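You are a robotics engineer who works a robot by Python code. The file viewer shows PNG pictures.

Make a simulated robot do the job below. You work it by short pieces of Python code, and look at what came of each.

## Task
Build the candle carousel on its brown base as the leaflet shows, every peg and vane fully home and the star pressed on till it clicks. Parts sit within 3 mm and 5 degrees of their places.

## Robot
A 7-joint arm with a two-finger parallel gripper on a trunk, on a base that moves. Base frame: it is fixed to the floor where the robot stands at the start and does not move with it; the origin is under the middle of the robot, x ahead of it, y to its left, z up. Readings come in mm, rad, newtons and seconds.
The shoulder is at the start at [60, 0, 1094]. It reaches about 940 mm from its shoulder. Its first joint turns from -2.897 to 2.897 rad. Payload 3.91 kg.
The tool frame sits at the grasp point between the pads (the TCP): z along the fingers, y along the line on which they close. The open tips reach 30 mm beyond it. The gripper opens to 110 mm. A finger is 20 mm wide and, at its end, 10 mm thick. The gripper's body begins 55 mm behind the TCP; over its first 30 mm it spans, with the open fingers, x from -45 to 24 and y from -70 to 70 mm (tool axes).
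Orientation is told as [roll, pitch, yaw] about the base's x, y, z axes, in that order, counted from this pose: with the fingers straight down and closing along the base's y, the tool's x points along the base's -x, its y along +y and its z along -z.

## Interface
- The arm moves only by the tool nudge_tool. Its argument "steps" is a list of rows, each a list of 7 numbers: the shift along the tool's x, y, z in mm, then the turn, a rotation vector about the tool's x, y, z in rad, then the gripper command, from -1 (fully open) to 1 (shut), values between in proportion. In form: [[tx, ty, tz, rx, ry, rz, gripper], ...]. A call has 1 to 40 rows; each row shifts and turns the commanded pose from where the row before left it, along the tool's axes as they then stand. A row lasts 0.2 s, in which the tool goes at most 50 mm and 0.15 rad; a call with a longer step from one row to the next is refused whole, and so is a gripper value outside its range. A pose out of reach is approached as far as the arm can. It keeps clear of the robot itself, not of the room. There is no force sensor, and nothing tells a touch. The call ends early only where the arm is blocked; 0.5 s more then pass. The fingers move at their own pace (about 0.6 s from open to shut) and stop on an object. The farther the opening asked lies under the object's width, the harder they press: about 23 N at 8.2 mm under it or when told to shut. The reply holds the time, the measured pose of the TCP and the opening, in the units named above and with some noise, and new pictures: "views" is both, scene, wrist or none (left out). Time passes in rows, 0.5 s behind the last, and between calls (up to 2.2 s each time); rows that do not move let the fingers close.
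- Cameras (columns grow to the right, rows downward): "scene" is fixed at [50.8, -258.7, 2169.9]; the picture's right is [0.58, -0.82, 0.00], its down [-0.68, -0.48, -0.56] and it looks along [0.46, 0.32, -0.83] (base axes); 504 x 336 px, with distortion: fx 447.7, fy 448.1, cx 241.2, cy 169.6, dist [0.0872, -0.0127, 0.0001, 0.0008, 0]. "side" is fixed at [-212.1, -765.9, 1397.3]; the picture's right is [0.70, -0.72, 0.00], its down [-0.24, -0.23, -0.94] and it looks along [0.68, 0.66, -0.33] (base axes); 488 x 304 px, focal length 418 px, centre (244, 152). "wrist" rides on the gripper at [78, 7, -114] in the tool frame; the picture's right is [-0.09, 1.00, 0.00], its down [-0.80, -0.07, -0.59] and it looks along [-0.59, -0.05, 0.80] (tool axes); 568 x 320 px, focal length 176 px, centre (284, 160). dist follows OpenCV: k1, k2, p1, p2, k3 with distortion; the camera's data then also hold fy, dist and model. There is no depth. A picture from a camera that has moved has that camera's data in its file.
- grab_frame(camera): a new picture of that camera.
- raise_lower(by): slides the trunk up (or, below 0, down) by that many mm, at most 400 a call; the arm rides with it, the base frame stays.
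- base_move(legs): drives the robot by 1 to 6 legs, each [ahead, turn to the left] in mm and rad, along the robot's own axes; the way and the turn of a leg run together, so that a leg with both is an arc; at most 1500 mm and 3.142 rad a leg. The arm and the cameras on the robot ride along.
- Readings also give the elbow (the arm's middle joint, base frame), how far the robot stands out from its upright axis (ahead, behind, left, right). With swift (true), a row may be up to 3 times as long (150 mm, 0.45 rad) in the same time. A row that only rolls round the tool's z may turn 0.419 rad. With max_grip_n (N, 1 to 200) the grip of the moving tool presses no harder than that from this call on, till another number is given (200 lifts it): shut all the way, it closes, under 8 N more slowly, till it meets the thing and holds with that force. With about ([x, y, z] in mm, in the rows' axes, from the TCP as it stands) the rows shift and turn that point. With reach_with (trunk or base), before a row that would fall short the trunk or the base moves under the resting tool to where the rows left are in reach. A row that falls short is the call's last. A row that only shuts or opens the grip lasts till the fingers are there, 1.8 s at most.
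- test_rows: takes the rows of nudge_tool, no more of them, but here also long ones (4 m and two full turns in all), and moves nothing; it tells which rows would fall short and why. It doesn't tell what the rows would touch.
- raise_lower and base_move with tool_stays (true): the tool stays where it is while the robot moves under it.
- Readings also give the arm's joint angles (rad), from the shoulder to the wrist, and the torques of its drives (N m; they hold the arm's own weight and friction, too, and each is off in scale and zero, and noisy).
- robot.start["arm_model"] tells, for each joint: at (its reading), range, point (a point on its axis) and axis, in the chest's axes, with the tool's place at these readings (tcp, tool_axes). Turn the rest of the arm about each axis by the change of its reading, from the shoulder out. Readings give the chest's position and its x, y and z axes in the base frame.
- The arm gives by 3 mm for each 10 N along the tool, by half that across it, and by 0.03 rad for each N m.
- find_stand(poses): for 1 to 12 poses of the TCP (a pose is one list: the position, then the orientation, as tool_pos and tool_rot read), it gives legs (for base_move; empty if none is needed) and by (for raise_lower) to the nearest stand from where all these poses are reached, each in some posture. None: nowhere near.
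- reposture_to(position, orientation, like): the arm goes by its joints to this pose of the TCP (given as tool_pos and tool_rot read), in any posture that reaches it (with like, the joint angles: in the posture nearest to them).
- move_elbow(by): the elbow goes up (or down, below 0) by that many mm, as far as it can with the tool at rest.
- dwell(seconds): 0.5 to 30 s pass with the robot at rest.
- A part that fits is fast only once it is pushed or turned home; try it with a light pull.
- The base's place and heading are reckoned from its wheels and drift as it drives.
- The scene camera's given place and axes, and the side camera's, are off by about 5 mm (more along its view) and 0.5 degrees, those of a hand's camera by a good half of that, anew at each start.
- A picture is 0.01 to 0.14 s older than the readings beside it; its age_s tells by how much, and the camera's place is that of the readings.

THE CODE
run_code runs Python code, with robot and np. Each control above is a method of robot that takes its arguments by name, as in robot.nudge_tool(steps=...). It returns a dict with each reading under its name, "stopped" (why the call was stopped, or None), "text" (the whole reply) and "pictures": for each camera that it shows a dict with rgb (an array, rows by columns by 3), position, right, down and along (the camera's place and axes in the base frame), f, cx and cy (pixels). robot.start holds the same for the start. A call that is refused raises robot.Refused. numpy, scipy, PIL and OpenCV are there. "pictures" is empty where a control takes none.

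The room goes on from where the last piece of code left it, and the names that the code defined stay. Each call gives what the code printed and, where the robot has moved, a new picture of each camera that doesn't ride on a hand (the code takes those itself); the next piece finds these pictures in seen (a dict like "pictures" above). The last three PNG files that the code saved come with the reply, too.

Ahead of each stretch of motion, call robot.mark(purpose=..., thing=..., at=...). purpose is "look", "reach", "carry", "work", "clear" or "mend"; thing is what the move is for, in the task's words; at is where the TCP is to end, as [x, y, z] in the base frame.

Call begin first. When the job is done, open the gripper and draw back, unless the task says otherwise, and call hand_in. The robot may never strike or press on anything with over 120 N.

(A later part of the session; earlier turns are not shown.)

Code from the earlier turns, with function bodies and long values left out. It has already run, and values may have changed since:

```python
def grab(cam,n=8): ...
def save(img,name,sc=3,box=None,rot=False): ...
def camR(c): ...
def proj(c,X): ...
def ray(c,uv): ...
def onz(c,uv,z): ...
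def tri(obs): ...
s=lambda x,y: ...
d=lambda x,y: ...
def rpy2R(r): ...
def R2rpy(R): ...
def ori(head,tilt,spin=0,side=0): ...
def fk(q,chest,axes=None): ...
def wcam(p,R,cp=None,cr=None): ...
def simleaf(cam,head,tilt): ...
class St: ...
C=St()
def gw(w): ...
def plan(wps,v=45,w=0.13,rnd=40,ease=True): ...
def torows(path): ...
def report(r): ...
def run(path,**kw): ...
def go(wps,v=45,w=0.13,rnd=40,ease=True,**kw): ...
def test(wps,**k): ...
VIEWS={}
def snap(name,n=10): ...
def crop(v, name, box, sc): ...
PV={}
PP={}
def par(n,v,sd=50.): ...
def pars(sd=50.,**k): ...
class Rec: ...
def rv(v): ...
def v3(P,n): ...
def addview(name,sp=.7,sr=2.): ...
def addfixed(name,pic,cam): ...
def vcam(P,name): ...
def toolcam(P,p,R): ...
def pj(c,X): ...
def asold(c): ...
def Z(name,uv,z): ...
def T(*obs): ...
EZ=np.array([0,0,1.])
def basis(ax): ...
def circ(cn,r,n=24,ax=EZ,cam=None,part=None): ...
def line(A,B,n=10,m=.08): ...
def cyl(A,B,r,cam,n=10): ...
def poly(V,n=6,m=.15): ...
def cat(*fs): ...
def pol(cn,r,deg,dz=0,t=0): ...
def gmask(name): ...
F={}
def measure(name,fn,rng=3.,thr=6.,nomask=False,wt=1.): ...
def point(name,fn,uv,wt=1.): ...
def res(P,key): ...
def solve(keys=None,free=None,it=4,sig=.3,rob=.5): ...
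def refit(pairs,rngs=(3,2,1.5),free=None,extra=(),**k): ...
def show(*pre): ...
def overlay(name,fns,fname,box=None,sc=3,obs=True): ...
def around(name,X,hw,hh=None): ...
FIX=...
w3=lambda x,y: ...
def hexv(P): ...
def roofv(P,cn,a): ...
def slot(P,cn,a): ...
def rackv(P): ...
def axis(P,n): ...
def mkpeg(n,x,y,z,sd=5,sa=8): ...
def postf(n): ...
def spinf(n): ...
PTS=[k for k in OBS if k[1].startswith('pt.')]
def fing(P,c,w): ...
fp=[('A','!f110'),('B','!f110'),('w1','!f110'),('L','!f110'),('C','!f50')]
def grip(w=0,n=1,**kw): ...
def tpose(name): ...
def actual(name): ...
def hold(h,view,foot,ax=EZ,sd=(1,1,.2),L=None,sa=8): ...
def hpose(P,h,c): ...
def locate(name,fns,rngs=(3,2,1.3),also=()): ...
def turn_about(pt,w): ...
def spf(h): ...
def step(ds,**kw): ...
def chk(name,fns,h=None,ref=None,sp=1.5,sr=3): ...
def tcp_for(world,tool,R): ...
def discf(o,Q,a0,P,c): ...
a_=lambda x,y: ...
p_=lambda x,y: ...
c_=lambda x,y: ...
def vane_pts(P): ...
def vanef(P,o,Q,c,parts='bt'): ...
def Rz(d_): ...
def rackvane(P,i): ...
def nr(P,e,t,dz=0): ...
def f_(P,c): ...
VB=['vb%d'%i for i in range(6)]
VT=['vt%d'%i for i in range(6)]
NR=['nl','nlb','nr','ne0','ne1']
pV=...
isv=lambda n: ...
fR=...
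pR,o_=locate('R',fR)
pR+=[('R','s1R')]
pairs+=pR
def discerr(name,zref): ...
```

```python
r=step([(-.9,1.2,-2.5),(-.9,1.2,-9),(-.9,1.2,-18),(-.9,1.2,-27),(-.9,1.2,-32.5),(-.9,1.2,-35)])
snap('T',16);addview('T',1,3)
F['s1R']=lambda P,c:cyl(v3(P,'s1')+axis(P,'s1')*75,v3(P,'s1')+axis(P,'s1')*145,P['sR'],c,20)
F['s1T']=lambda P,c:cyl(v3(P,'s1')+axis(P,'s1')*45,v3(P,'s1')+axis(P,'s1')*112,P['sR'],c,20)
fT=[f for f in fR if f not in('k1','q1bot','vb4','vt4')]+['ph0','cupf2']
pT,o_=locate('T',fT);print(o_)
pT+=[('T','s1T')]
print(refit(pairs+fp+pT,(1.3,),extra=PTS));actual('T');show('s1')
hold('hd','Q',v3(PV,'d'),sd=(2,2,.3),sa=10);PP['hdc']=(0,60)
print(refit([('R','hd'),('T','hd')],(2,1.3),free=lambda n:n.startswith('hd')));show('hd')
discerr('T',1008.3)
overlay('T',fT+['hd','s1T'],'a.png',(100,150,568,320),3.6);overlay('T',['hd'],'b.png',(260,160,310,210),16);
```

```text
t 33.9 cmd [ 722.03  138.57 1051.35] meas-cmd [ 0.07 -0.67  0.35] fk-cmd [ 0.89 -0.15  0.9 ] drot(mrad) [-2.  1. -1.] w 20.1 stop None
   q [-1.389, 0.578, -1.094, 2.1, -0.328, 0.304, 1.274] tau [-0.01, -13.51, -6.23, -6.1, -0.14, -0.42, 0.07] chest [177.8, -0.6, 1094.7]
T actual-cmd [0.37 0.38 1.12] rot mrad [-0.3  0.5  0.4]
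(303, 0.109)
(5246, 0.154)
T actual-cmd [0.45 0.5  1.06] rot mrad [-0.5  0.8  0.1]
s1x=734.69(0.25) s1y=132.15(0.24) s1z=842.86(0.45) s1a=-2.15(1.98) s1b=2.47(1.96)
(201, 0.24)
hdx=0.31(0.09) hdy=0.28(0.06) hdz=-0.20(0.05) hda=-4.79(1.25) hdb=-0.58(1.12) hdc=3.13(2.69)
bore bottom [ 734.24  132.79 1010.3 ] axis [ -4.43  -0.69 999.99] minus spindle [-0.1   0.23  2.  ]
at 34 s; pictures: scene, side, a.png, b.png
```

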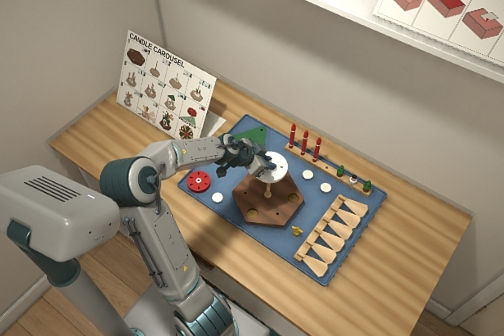

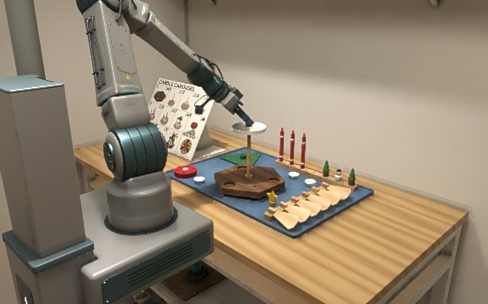

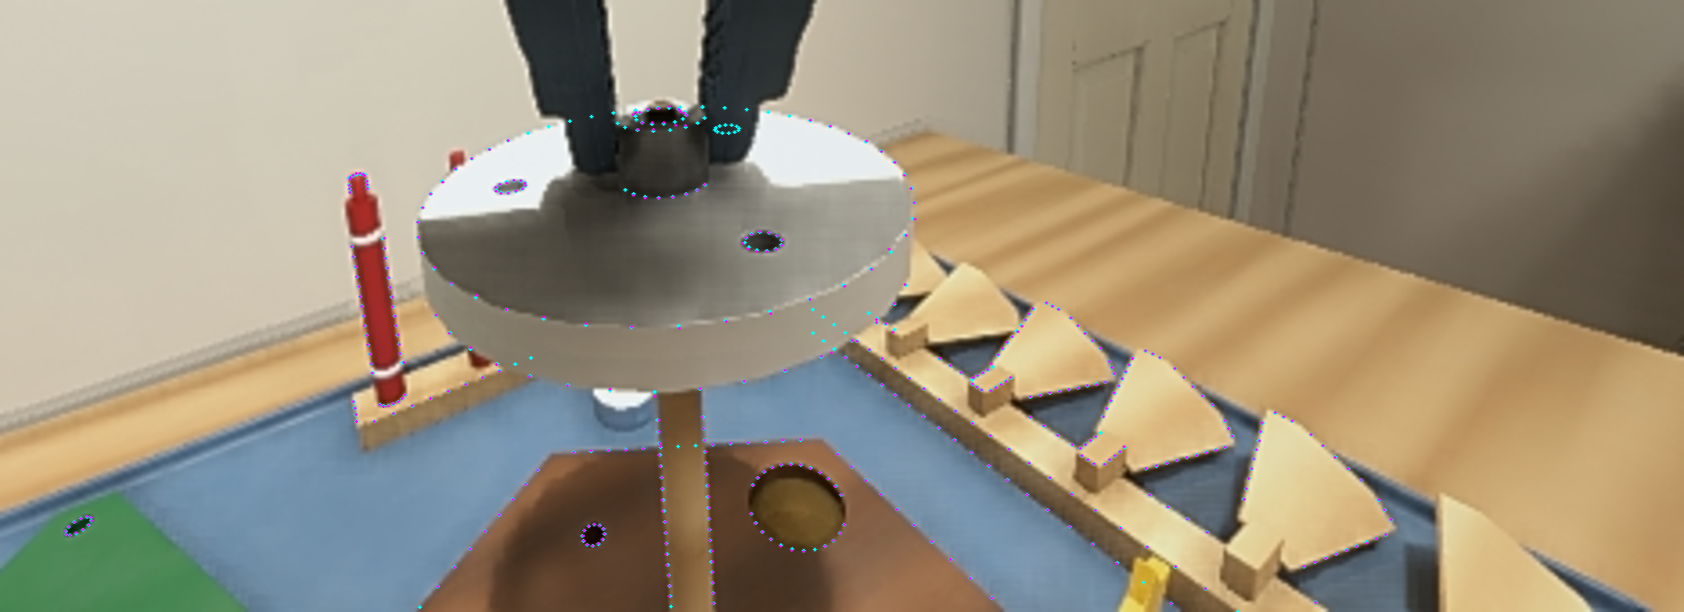

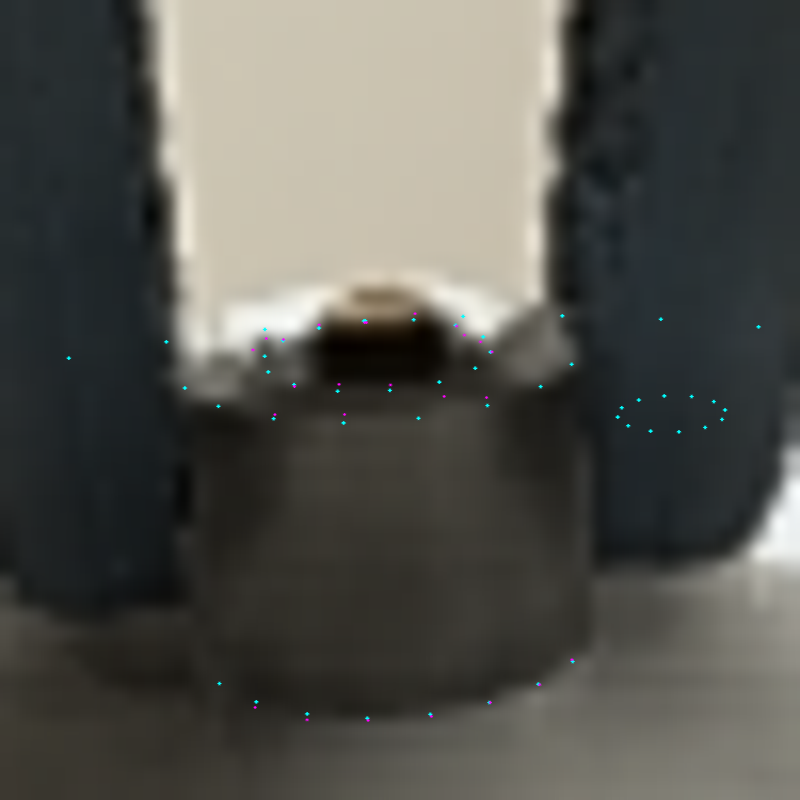

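```python
pairs+=pT
r=step([(.2,-.35,-1),(.2,-.35,-3),(.2,-.35,-5.5)])
snap('U');addview('U',1.5,3);locate('U',fT);discerr('U',1008.3)
overlay('U',['hd'],'b.png',(260,160,310,210),16);
```

```text
t 34.7 cmd [ 722.23  138.22 1045.85] meas-cmd [-0.13  0.18  3.25] fk-cmd [0.95 0.21 4.32] drot(mrad) [-3. -4. -1.] w 20.1 stop None
   q [-1.388, 0.588, -1.094, 2.101, -0.326, 0.295, 1.278] tau [-0.74, -11.69, -4.22, -3.4, 0.23, -0.14, 0.12] chest [177.2, -0.8, 1094.9]
U actual-cmd [0.22 0.89 4.25] rot mrad [-2.2 -3.6 -0. ]
bore bottom [ 734.4   132.75 1008.06] axis [ -8.87   1.06 999.96] minus spindle [ 0.06  0.19 -0.24]
at 35 s; pictures: scene, side, b.png
```

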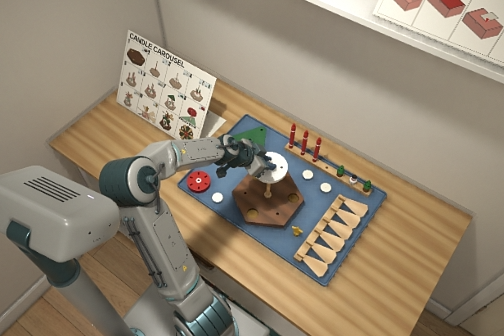

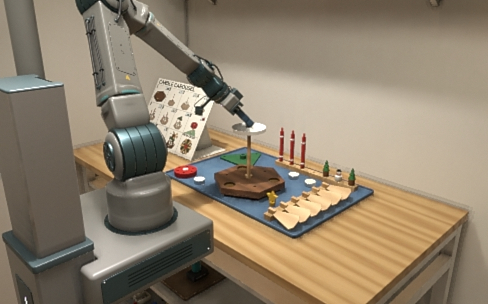

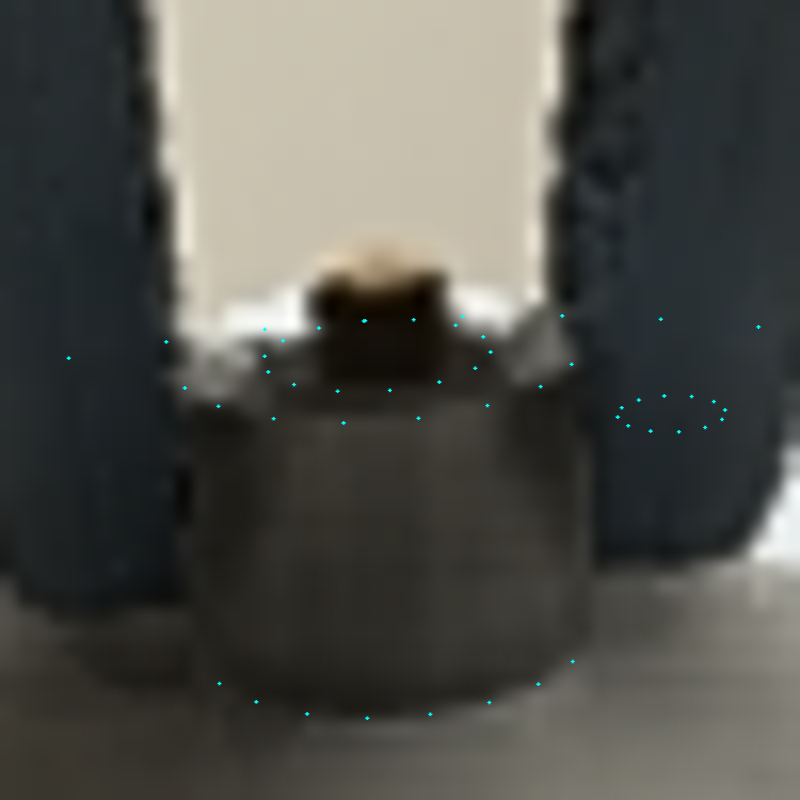

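```python
snap('U',24);addview('U',1.5,3);locate('U',fT)
fw=np.array([np.cos(np.radians(-28)),np.sin(np.radians(-28))]);lt=np.array([-fw[1],fw[0]])
sv={k:PV[k] for k in PV if k.startswith('hd')}
for n in 'QRTU':
    refit([(n,'hd')],(1.3,1.3),free=lambda k:k.startswith('hd'))
    print(n,'tilt fwd/lat',np.array([PV['hda'],PV['hdb']])@fw,np.array([PV['hda'],PV['hdb']])@lt,v3(PV,'hd'))
    PV.update(sv)
par('s1a',0,.5);par('s1b',0,.5)
print(solve(pairs+fp+PTS));show('s1','bx','by');actual('T');actual('Q');locate('U',fT)
hold('hd','Q',v3(PV,'d'),sd=(2,2,.3),sa=10);PP['hdc']=(0,60)
refit([('R','hd'),('T','hd'),('Q','hd')],(2,1.3),free=lambda n:n.startswith('hd'))
for n in 'TU':
    e=discerr(n,1008.3);print(n,'fwd',e[:2]@fw,'lat',e[:2]@lt)
# room cameras: disc and spindle in the same picture
addfixed('S4',grab('scene',16),'scene');addfixed('D4',grab('side',16),'side')
o,a,Q=hpose(PV,'hd',vcam(PV,'U'))
for nm in ('S4','D4'):
    rt=FIX[VIEWS[nm]['fixed']]['M'][0]
    par('e1',0,3);par('e2',0,3);par('e3',0,3);par('eR',56,1);par('eS',6,1)
    F['xd']=lambda P,c:cat(circ(o+rt*P['e1']+EZ*P['e3'],P['eR'],14,EZ,c,(70,110)),circ(o+rt*P['e1']+EZ*P['e3'],P['eR'],14,EZ,c,(-110,-70)),circ(o+rt*P['e1']+EZ*P['e3'],P['eR'],20,EZ,c,(120,170)))
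    F['xs']=lambda P,c:cyl(v3(P,'s1')+rt*P['e2']+EZ*(60),v3(P,'s1')+rt*P['e2']+EZ*(115 if nm=='S4' else 140),P['eS'],c,30)
    refit([(nm,'xd'),(nm,'xs')],(1.5,1.2),free=lambda k:k in('e1','e2','e3','eR','eS'));show('e')
    overlay(nm,['xd','xs'],nm+'.png',around(nm,o-EZ*50,35),12)
```

```text
U actual-cmd [0.22 0.87 4.25] rot mrad [-2.2 -3.6  0. ]
Q tilt fwd/lat -2.79109596624989 -1.560124535732714 [ 0.25  0.39 -0.19]
R tilt fwd/lat -4.37387791963351 -2.356425493438101 [ 0.3   0.29 -0.18]
T tilt fwd/lat -3.697265202377609 -3.0712743483307543 [ 0.33  0.27 -0.2 ]
U tilt fwd/lat -4.00333619495228 -2.119972157362087 [ 0.34  0.28 -0.2 ]
(5246, 0.155)
s1x=734.65(0.25) s1y=132.23(0.23) s1z=842.82(0.45) s1a=-0.06(0.48) s1b=0.11(0.48)
bx=734.57(0.25)
by=132.00(0.22)
T actual-cmd [0.44 0.47 1.05] rot mrad [-0.4  0.8  0.1]
Q actual-cmd [0.06 1.31 0.84] rot mrad [-0.7  0.5  0.4]
U actual-cmd [0.23 0.84 4.25] rot mrad [-2.1 -3.6  0. ]
bore bottom [ 734.28  132.75 1010.27] axis [ -4.2   -0.42 999.99] minus spindle [-0.36  0.51  1.97]
T fwd -0.5517265420218591 lat 0.2791639166828205
bore bottom [ 734.44  132.7  1008.03] axis [ -8.57   1.29 999.96] minus spindle [-0.19  0.46 -0.27]
U fwd -0.382724045766431 lat 0.31371712962142345
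e1=-0.47(0.39) e2=0.83(0.34) e3=-0.38(0.89) eR=56.86(0.39) eS=6.06(0.32)
e1=0.87(0.38) e2=0.57(0.24) e3=0.96(0.38) eR=55.51(0.36) eS=6.29(0.23)
at 35 s; pictures: S4.png, D4.png
```

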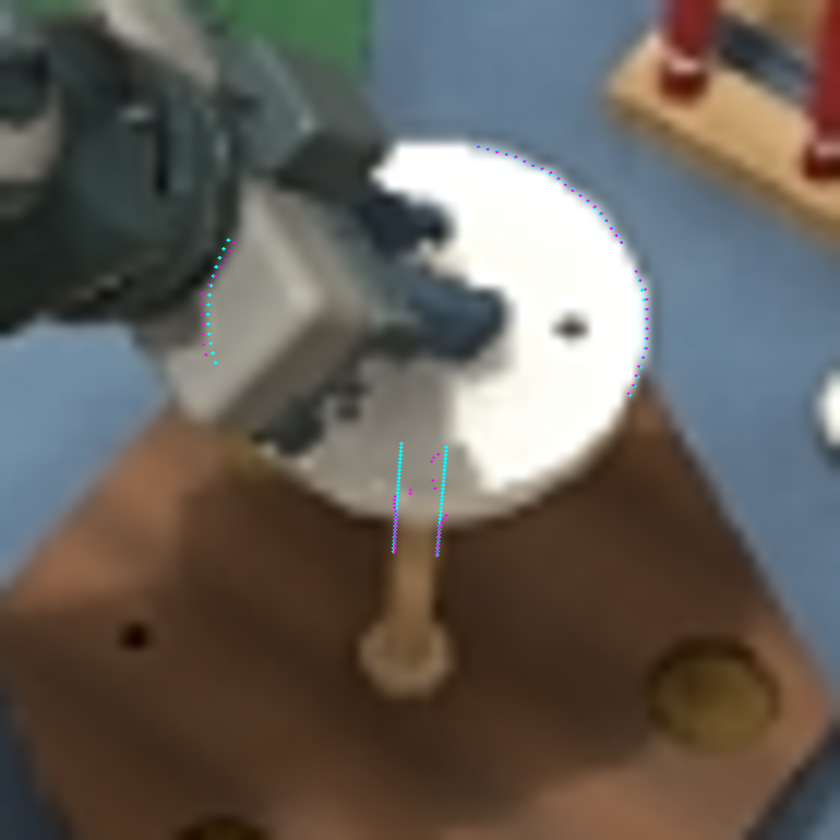

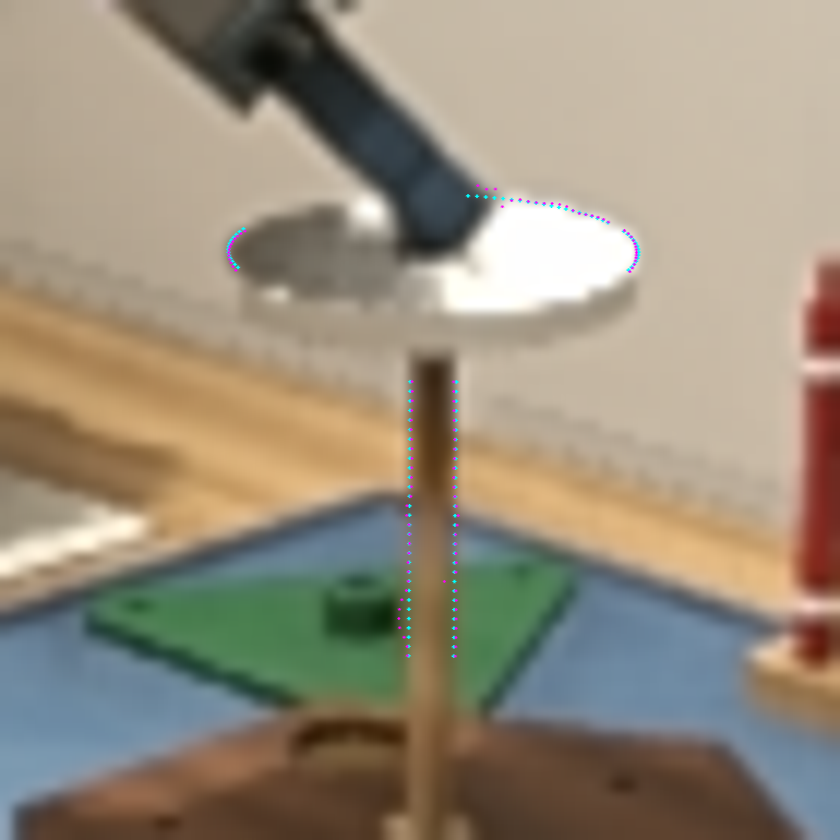

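```python
robot.mark(purpose='mend',thing='white disc caught on the step of the spindle',at=list(C.p-EZ*2))
r=step([(0,0,4.0),(.4,-.5,4.3)])
snap('V',16);addview('V',1.5,3);locate('V',fT);e=discerr('V',1008.3);print('fwd',e[:2]@fw,'lat',e[:2]@lt)
par('e2',0,3);l3=np.r_[lt,0]
F['xs']=lambda P,c:cyl(v3(P,'s1')+l3*P['e2']+EZ*(60),v3(P,'s1')+l3*P['e2']+EZ*112,P['eS'],c,30)
for n in 'TUV': refit([(n,'xs')],(1.5,1.2),free=lambda k:k in('e2','eS'));show('e2','eS')
```

```text
t 35.3 cmd [ 722.63  137.72 1050.15] meas-cmd [ 1.17 -0.32 -0.65] fk-cmd [ 1.02 -0.06  1.12] drot(mrad) [-1.  2. -4.] w 20.2 stop None
   q [-1.384, 0.579, -1.091, 2.1, -0.326, 0.3, 1.272] tau [0.44, -14.08, -5.73, -6.39, -0.12, -0.46, -0.01] chest [177.8, -0.8, 1094.6]
V actual-cmd [0.58 0.55 0.52] rot mrad [-0.3  1.2 -0.1]
bore bottom [ 735.    131.99 1008.52] axis [ -3.82  -0.58 999.99] minus spindle [ 0.37 -0.26  0.22]
fwd 0.44492978704120917 lat -0.05407277058303456
e2=-0.02(0.04)
eS=6.07(0.04)
e2=-0.08(0.04)
eS=6.06(0.04)
e2=-0.09(0.04)
eS=6.07(0.04)
at 35 s; pictures: scene, side
```

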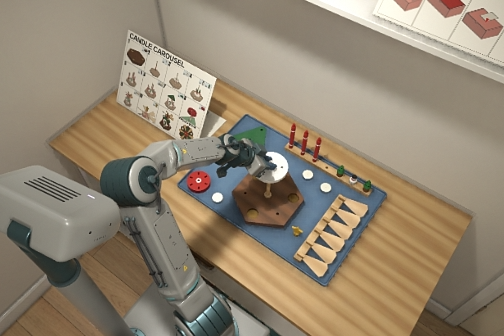

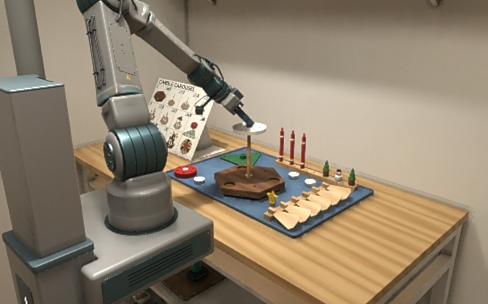

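```python
robot.mark(purpose='carry',thing='white disc down the spindle',at=list(C.p-EZ*158))
r=step([(-.1,.05,-1.3),(-.1,.05,-3)])
snap('W',10);addview('W',1.5,3);locate('W',fT);e=discerr('W',1008.3);print('fwd',e[:2]@fw,'lat',e[:2]@lt)
```

```text
t 36.1 cmd [ 722.53  137.77 1047.15] meas-cmd [ 0.67  0.43 -0.15] fk-cmd [1.53 0.42 2.07] drot(mrad) [-1. -0.  0.] w 20.2 stop None
   q [-1.382, 0.586, -1.089, 2.101, -0.325, 0.293, 1.274] tau [0.47, -14.13, -5.86, -6.42, -0.08, -0.28, 0.03] chest [177.7, -0.6, 1094.7]
W actual-cmd [0.41 0.71 1.02] rot mrad [-0.9  1.1  0.6]
bore bottom [ 734.73  132.18 1006.04] axis [ -3.87   0.07 999.99] minus spindle [ 0.1  -0.07 -2.26]
fwd 0.11502576205979569 lat -0.012719132154027427
at 36 s; pictures: scene, side
```

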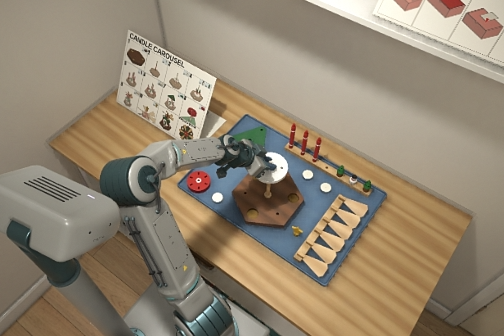

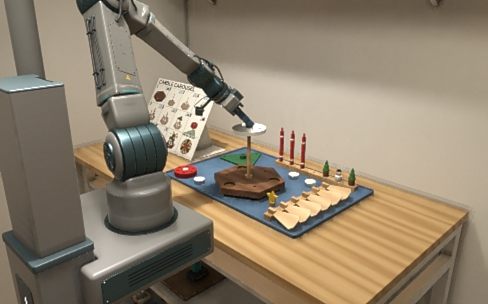

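```python
r=go([(C.p-EZ*125,)],v=20);print(r['elbow'])
snap('X',10);addview('X',1.5,3)
fX=['hex0','hex1','hex4','hex5','cup0','cup2','ph2','ph1','rh0','rh1','rh2','rbore','rout','q0','q0bot','vb0','vb1','vb2','vt0','vt1','nl']
locate('X',fX);e=discerr('X',850.5);print('fwd',e[:2]@fw,'lat',e[:2]@lt)
overlay('X',fX+['hd'],'a.png');
```

```text
t 38.0 cmd [722.53 137.77 922.15] meas-cmd [-0.63 -0.77  1.05] fk-cmd [0.63 0.29 2.19] drot(mrad) [-1. -0.  0.] w 20.2 stop None
   q [-1.265, 0.883, -0.937, 2.145, -0.201, 0.021, 1.367] tau [0.1, -17.66, -7.24, -3.79, 0.02, -0.29, 0.05] chest [177.8, -0.5, 1094.8]
[359.3, 284.3, 1320.5]
X actual-cmd [0.08 0.67 1.43] rot mrad [-0.5  0.6  0.5]
bore bottom [734.43 132.16 881.45] axis [ -4.41  -0.31 999.99] minus spindle [-0.22 -0.07 30.95]
fwd -0.15705285139079075 lat -0.1641430448449618
at 38 s; pictures: scene, side, a.png
```

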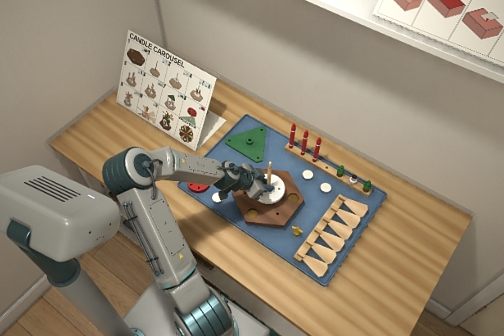

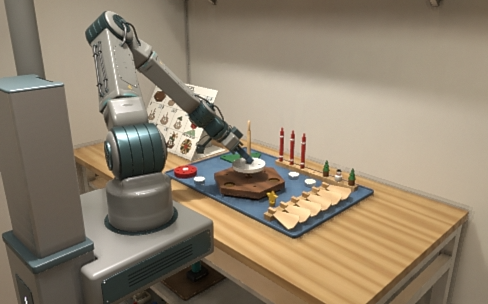

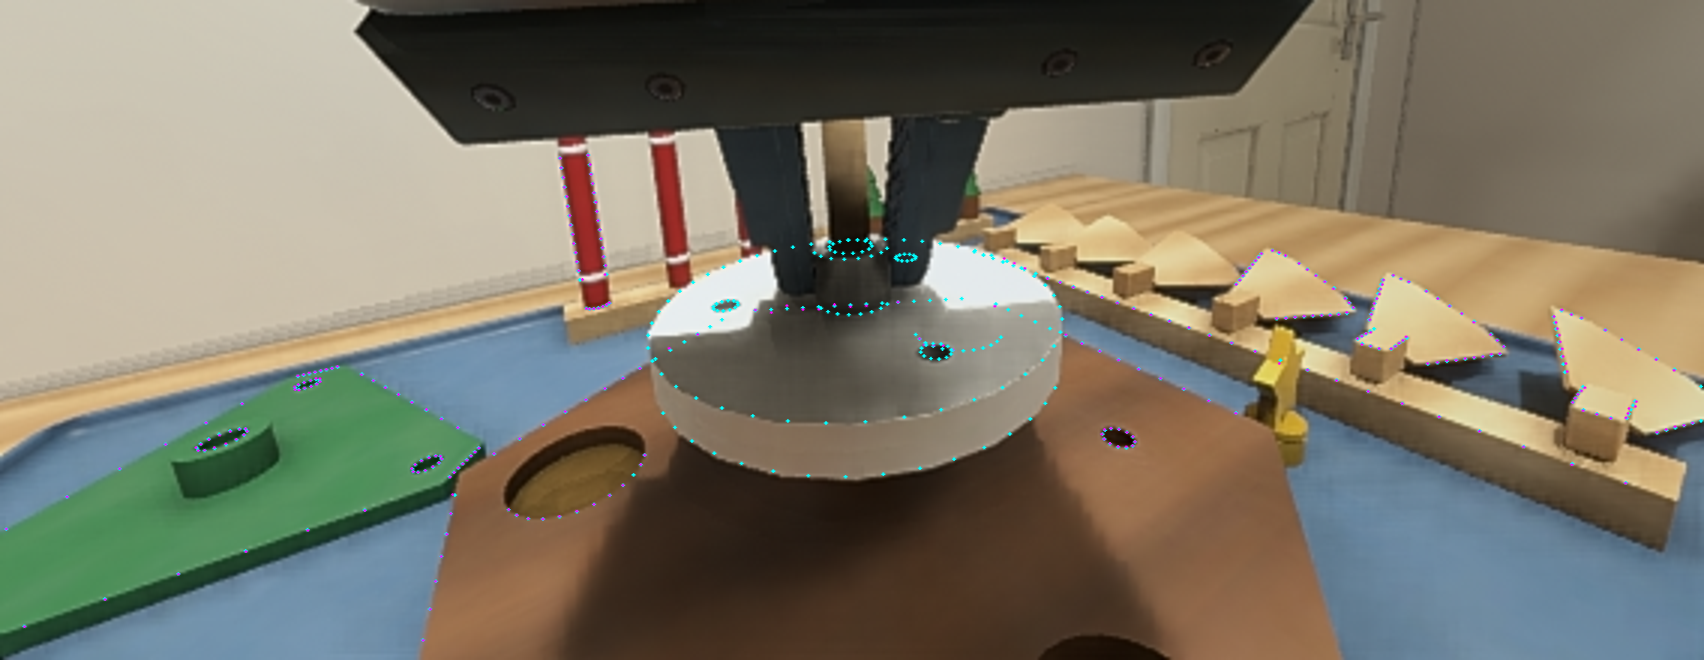

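```python
r=step([(.1,.1,-7),(.1,.1,-18),(.1,.1,-27),(.1,.1,-31),(.1,.1,-32.5)])
snap('Y',10);addview('Y',1.5,3)
locate('Y',fX);refit([('Y','hd')],(2,1.3),free=lambda n:n.startswith('hd'));e=discerr('Y',850.5);print('fwd',e[:2]@fw,'lat',e[:2]@lt);show('hd')
overlay('Y',fX+['hd'],'a.png');
```

```text
t 39.2 cmd [722.63 137.87 889.65] meas-cmd [ 0.87 -0.47  3.15] fk-cmd [ 0.7  -0.67  4.25] drot(mrad) [ 0. -3.  0.] w 20.2 stop None
   q [-1.244, 0.963, -0.904, 2.135, -0.166, -0.031, 1.388] tau [-0.68, -15.84, -5.87, -2.59, 0.18, -0.32, 0.11] chest [177.3, -0.7, 1094.9]
Y actual-cmd [0.49 0.82 3.39] rot mrad [ 0.1 -1.1 -0. ]
bore bottom [735.   132.47 851.  ] axis [-10.37   8.17 999.91] minus spindle [0.36 0.24 0.5 ]
fwd 0.20059516971772895 lat 0.38057689740868467
hdx=0.25(0.12) hdy=0.46(0.09) hdz=-0.11(0.07) hda=-8.86(1.80) hdb=8.87(1.72) hdc=-9.65(3.65)
at 39 s; pictures: scene, side, a.png
```

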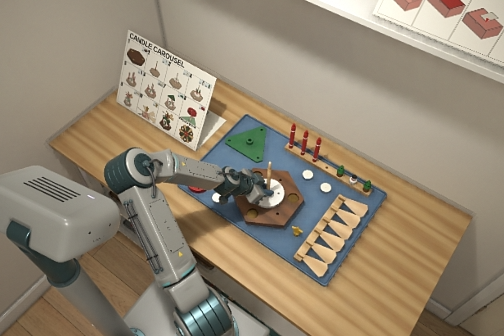

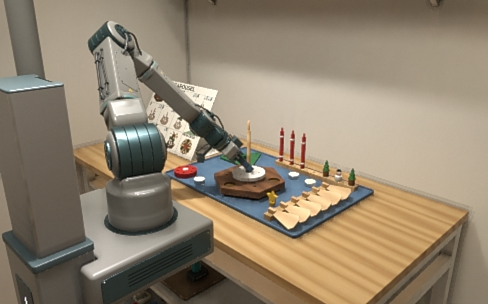

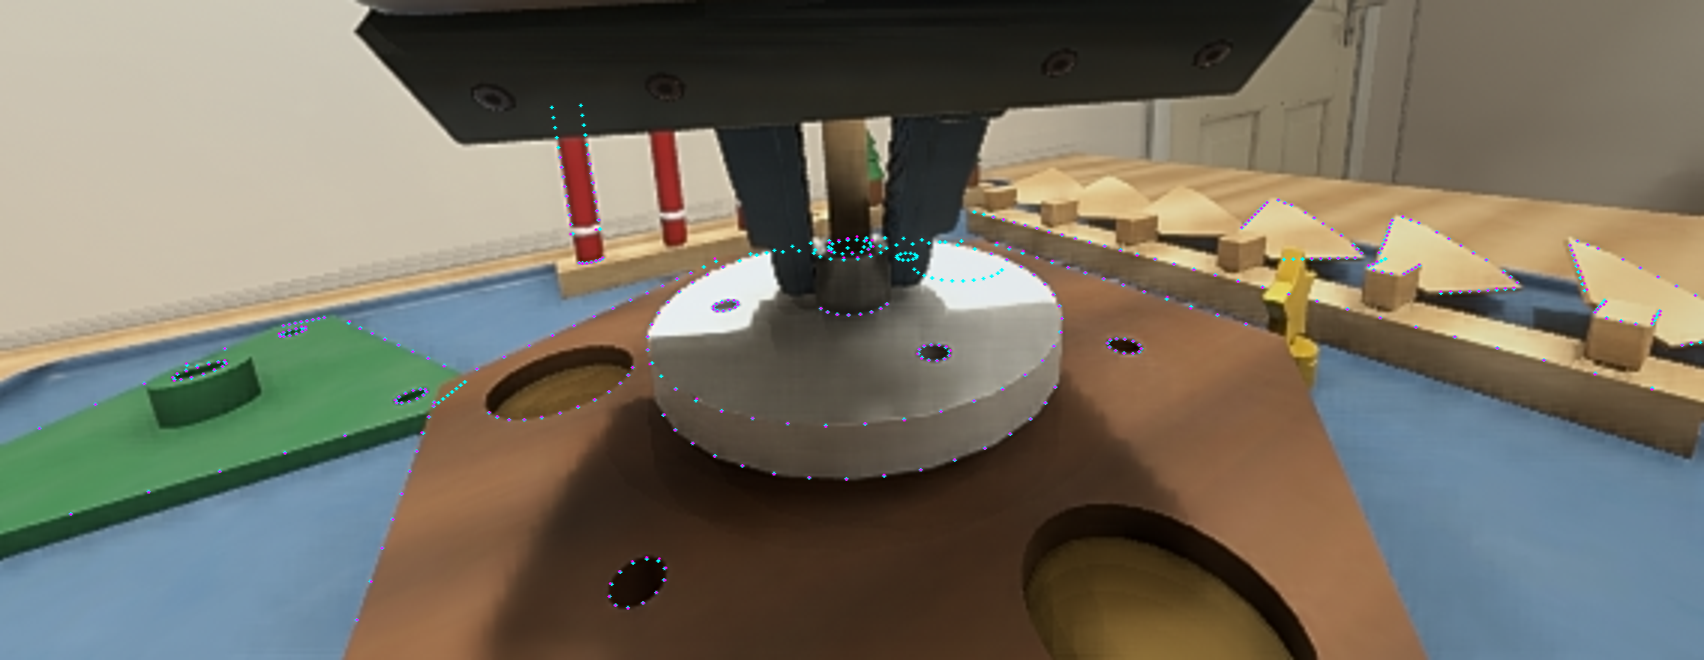

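```python
overlay('D',[],'a.png',(310,215,440,280),13);overlay('E',[],'b.png',(330,138,400,175),22);overlay('C',[],'c.png',(298,185,398,232),16);
```

```text
at 39 s; pictures: a.png, b.png, c.png
```

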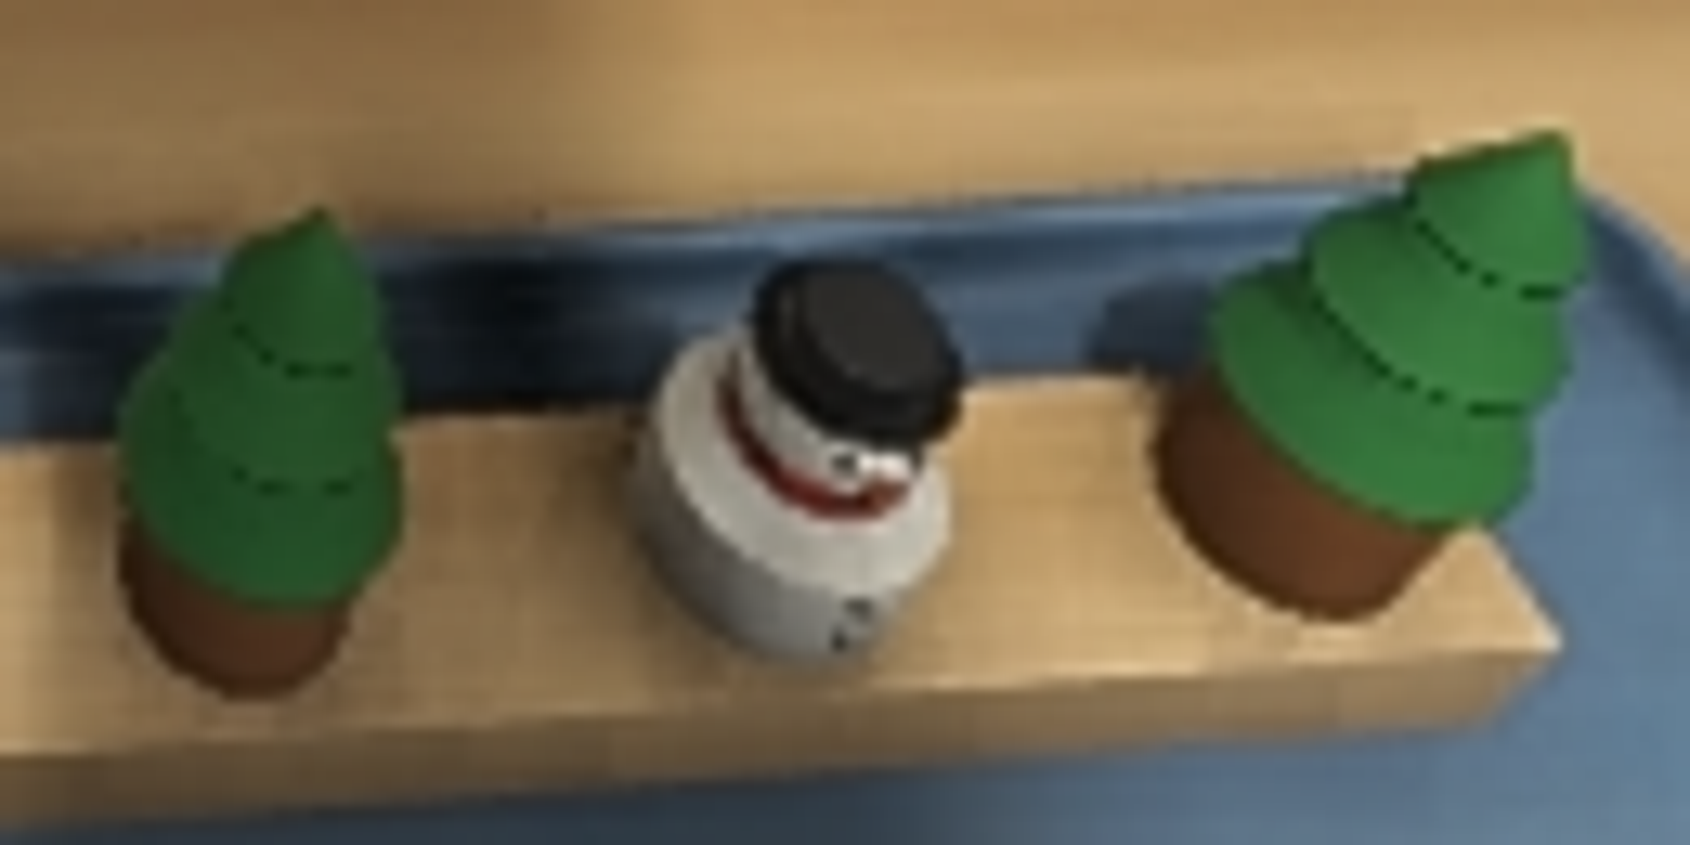

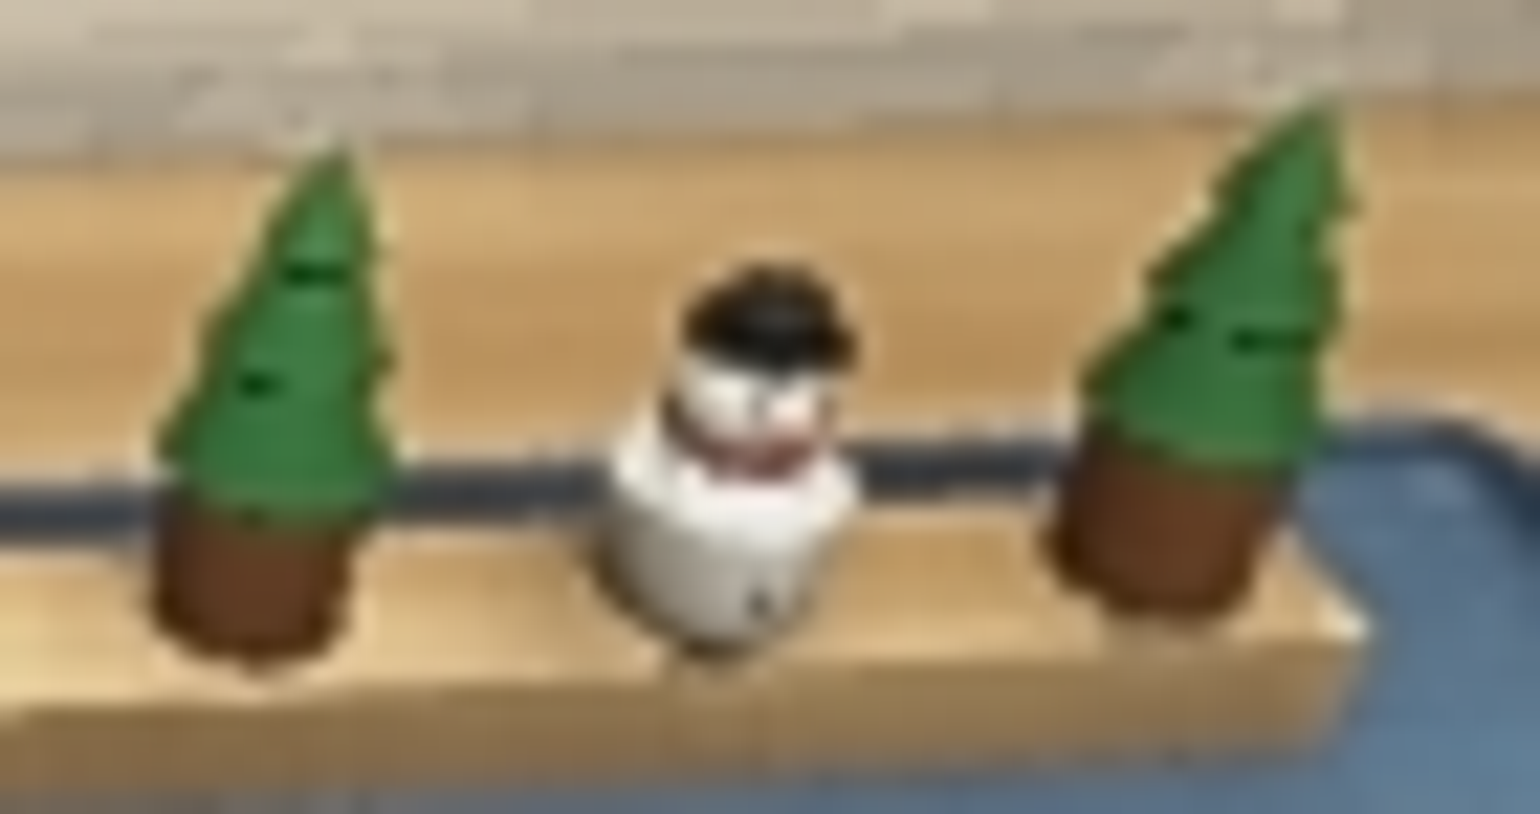

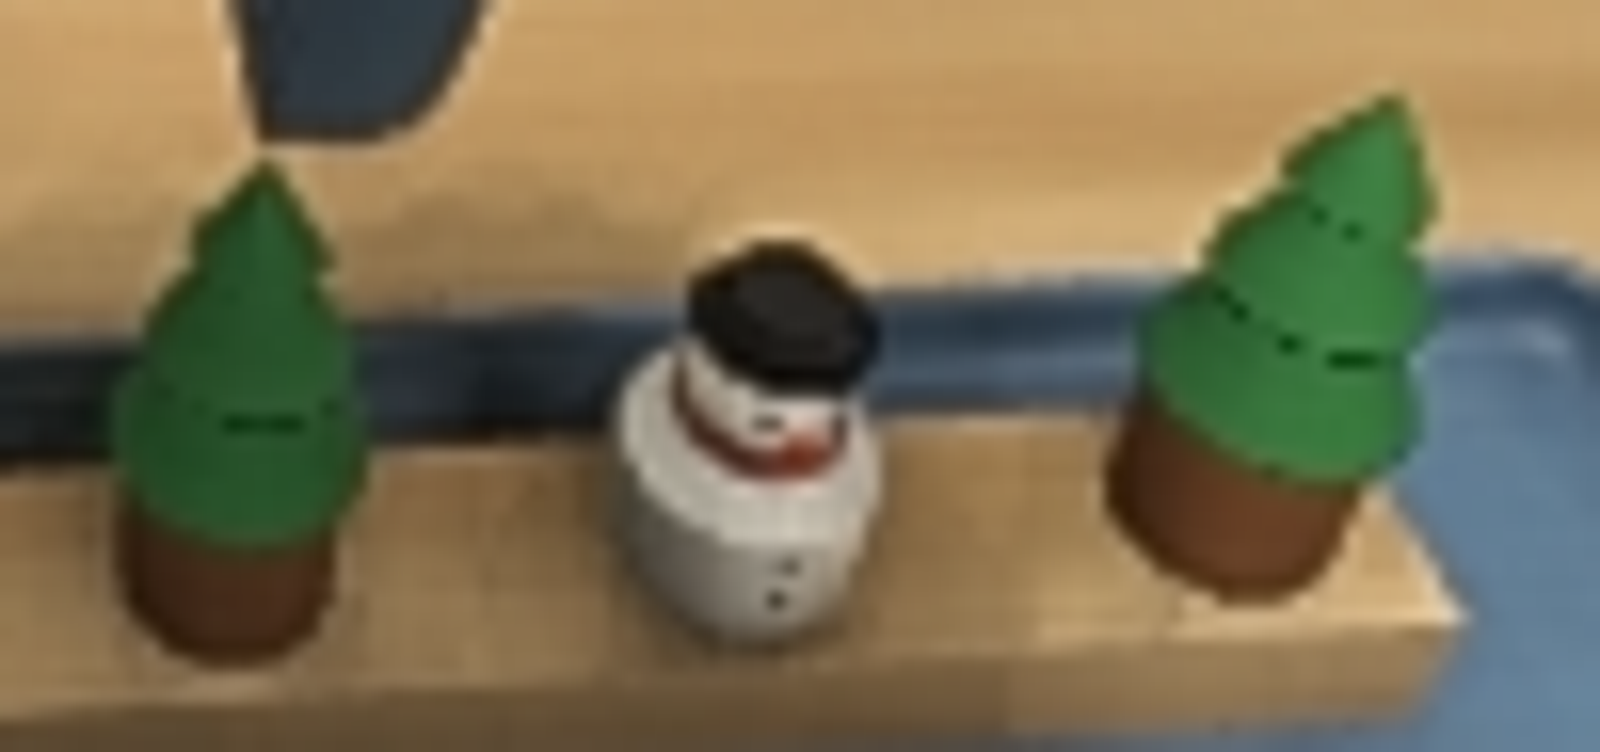

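```python
pars(1.5,tR=10.7,tr1=12,th1=18,tr2=9.5,th2=32,tr3=6.5,th3=45,tH=60,wR=12,wh=20,whr=8,whh=37)
def cone(o,a,h0,r0,h1,r1,c,n=4,f0=.15,f1=.7):
    # silhouette of a cone frustum
    d_=c['o']-(o+a*h0);dz=d_@a;dh=d_-dz*a;D=np.linalg.norm(dh);dh/=D;s_=np.cross(a,dh);k=(r0-r1)/(h1-h0)
    cs=np.clip((r0-k*dz)/D,-.95,.95);sn=np.sqrt(1-cs*cs);fs=[]
    for sg in(1,-1):
        e=cs*dh+sg*sn*s_;A=o+a*h0+r0*e;B=o+a*h1+r1*e
        fs.append(line(A+(B-A)*f0,A+(B-A)*f1,n,0))
    return cat(*fs)
def treef(P,o,a,c):
    return cat(circ(o,P['tR'],12,a,c,(-75,75)),cyl(o+a*1.5,o+a*7,P['tR'],c,3),circ(o+a*P['th1'],P['tr1'],12,a,c,(-80,80)),circ(o+a*P['th2'],P['tr2'],6,a,c,(-60,60)),circ(o+a*P['th3'],P['tr3'],5,a,c,(-60,60)),cone(o,a,P['th3'],P['tr3'],P['tH'],.3,c,5,.15,.8))
def snowf(P,o,a,c):
    return cat(circ(o,P['wR'],12,a,c,(-75,75)),cyl(o+a*3,o+a*17,P['wR'],c,5),circ(o+a*P['wh'],P['wR'],12,a,c,(-100,100)),circ(o+a*P['whh'],P['whr'],12,a,c,(-100,100)))
for n,k in(('t1',1),('wn',2),('t2',3)):
    X=v3(PV,'q2')+(v3(PV,'q2')-v3(PV,'q0'))/2*(k+1);X[2]=PV['q2z'];print(n,X)
    mkpeg(n,*X,sd=.3,sa=1);PP[n+'z']=(X[2],.3)
    F[n]=(lambda n:lambda P,c:(snowf if n=='wn' else treef)(P,v3(P,n),axis(P,n),c))(n)
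FIG=['t1','wn','t2'];pFg=[(v_,f) for v_ in 'CDEB' for f in FIG]
print(refit(pFg,(2,1.5,1.2,1),free=lambda n:n[0] in 'tw' and n!='wf'));show('t','w')
overlay('D',FIG,'a.png',(310,215,440,280),13);overlay('E',FIG,'b.png',(330,138,400,175),22);
```

```text
t1 [962.92 -25.98 824.31]
wn [961.16 -78.02 824.31]
t2 [ 959.4  -130.05  824.31]
(560, 0.184)
tR=10.93(0.06) tr1=12.97(0.11) th1=22.55(0.20) tr2=8.45(0.30) th2=33.25(0.38) tr3=6.70(0.09) th3=48.18(0.19) tH=61.77(0.30) t1x=963.14(0.11) t1y=-25.67(0.08) t1z=824.61(0.17) t1a=0.09(0.96) t1b=0.09(0.94) t2x=959.81(0.10) t2y=-129.65(0.13) t2z=824.56(0.16) t2a=-0.15(0.93) t2b=-0.10(0.95)
wf=176.11(0.05) w1.px=0.60(0.56) w1.rx=-1.53(1.07) w1.py=0.39(0.54) w1.ry=-0.34(1.25) w1.pz=0.14(0.60) w1.rz=0.41(0.91) wR=12.31(0.07) wh=15.49(0.23) whr=8.69(0.09) whh=33.89(0.25) wnx=961.55(0.12) wny=-77.75(0.12) wnz=824.67(0.19) wna=-0.04(0.98) wnb=0.19(0.98)
at 39 s; pictures: a.png, b.png
```

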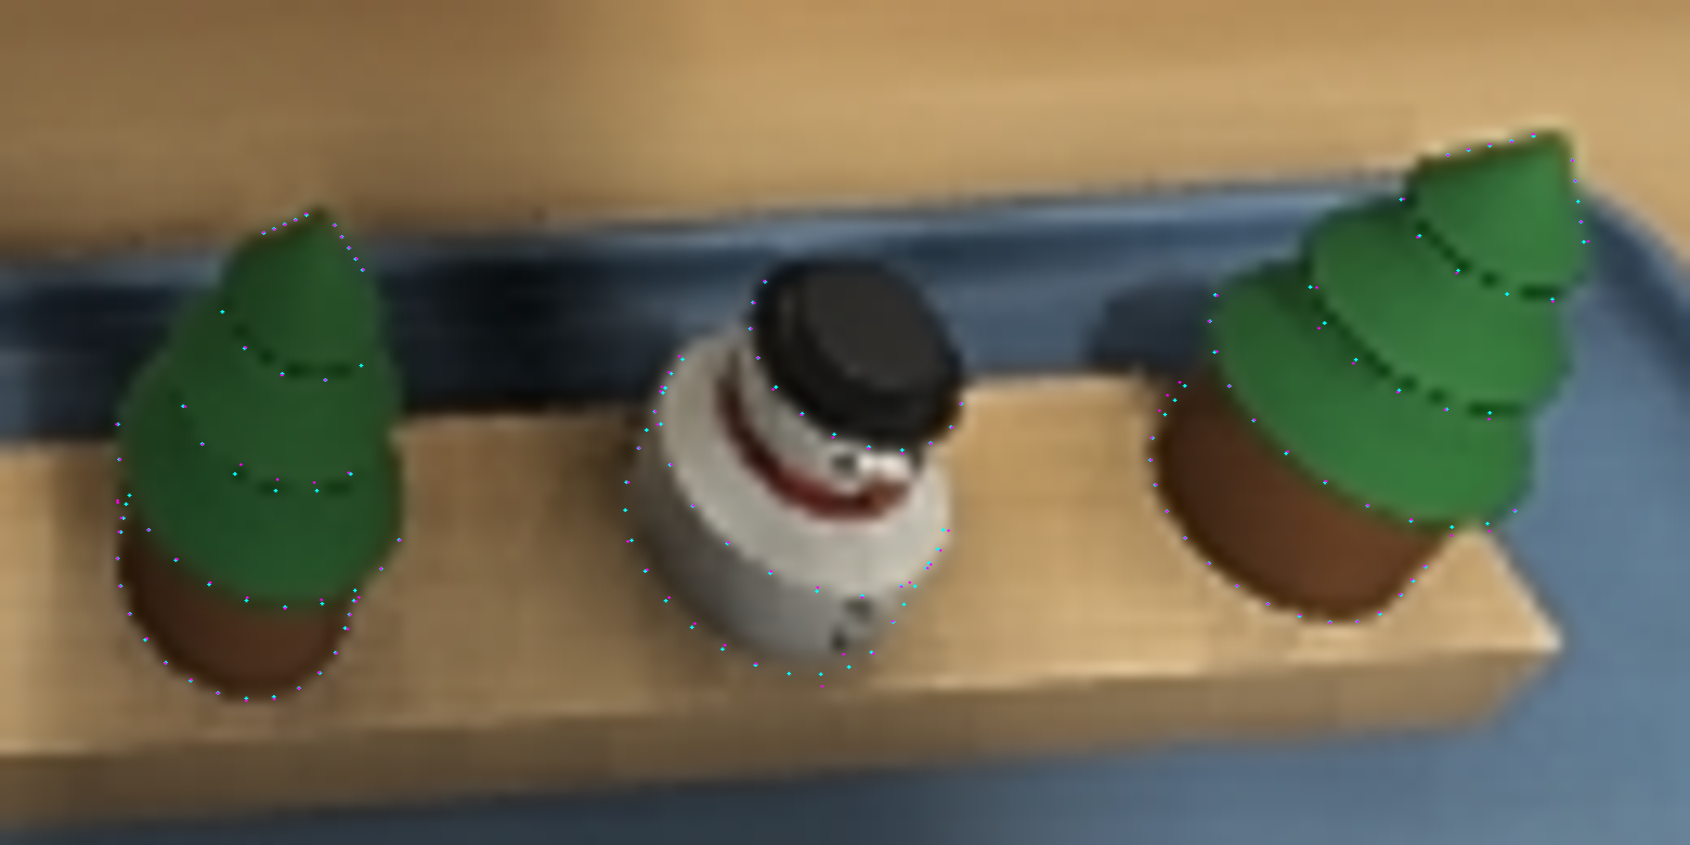

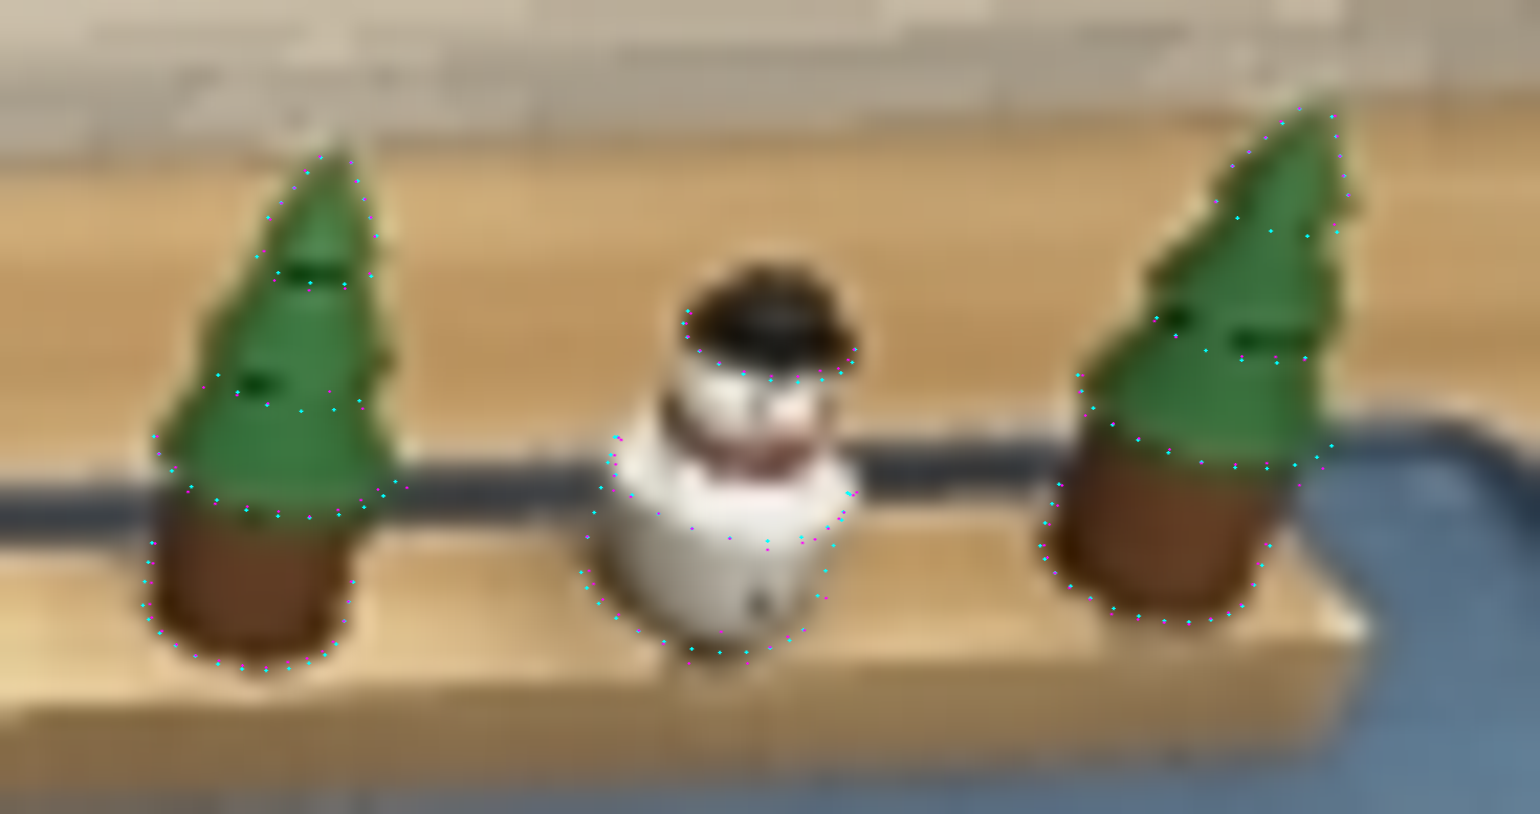

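```python
pairs+=pFg
BIAS=np.array([.2,.5,1.0])
Rt=ori(0,27);pt_=tcp_for(v3(PV,'t1')+EZ*22.5,(-2,0,23),Rt)-BIAS;print(pt_)
robot.mark(purpose='clear',thing='white disc',at=[675,160,925])
p0=C.p.copy();f3=np.r_[fw,0]
r=run([(p0+EZ*2,C.R,1.),(p0+EZ*2,C.R,gw(38)),(p0+EZ*2,C.R,gw(38))])
robot.mark(purpose='reach',thing='first tree figure',at=list(pt_))
wp=[(p0-f3*50+EZ*38,),((665,10,945),ori(-8,33),44),(pt_+np.array([-90,0,75]),Rt),(pt_+np.array([-22,0,24]),),(pt_,)]
test(wp,v=[25,45,45,35,14],rnd=[25,60,50,15,0])
r=go(wp,v=[25,45,45,35,14],rnd=[25,60,50,15,0]);print(r['elbow'])
snap('t1a',12);addview('t1a',1,3)
F['rackR']=lambda P,c:cat(line(rackv(P)[0]*.7+rackv(P)[1]*.3,rackv(P)[1],24,.02),line(rackv(P)[1],rackv(P)[2],4,.2))
F['sh']=lambda P,c:circ(np.array([P['s0x'],P['s0y'],P['gz']]),4.5,10)
fG=['rackR','rackb','q2','q2bot','q1','q1bot','t1','wn','t2','k1','k2','vb5','vt5','ne1']
print(locate('t1a',fG)[1])
overlay('t1a',fG,'a.png');
```

```text
[950.72 -26.17 865.7 ]
t 40.1 cmd [722.63 137.87 891.65] meas-cmd [ 0.97 -0.27  0.95] fk-cmd [0.83 0.4  2.06] drot(mrad) [-1. -2. -1.] w 37.9 stop None
   q [-1.246, 0.963, -0.904, 2.135, -0.164, -0.031, 1.388] tau [-0.12, -18.27, -7.51, -2.74, 0.13, -0.23, 0.05] chest [177.7, -0.6, 1094.7]
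every row is in reach
t 43.8 cmd [950.72 -26.17 865.7 ] meas-cmd [ 0.88 -0.53  0.7 ] fk-cmd [ 1.1  -0.29  1.99] drot(mrad) [ 0.  5. -3.] w 43.8 stop None
   q [-0.332, 1.127, -0.665, 1.318, -1.984, -0.569, 2.354] tau [-0.04, -26.22, -5.94, -5.86, 0.41, 0.26, -0.04] chest [177.8, -0.7, 1095.1]
[579.4, 92.0, 1230.1]
t1a actual-cmd [0.16 0.62 0.72] rot mrad [-0.   4.8 -2.9]
(293, 0.312)
at 44 s; pictures: scene, side, a.png
```

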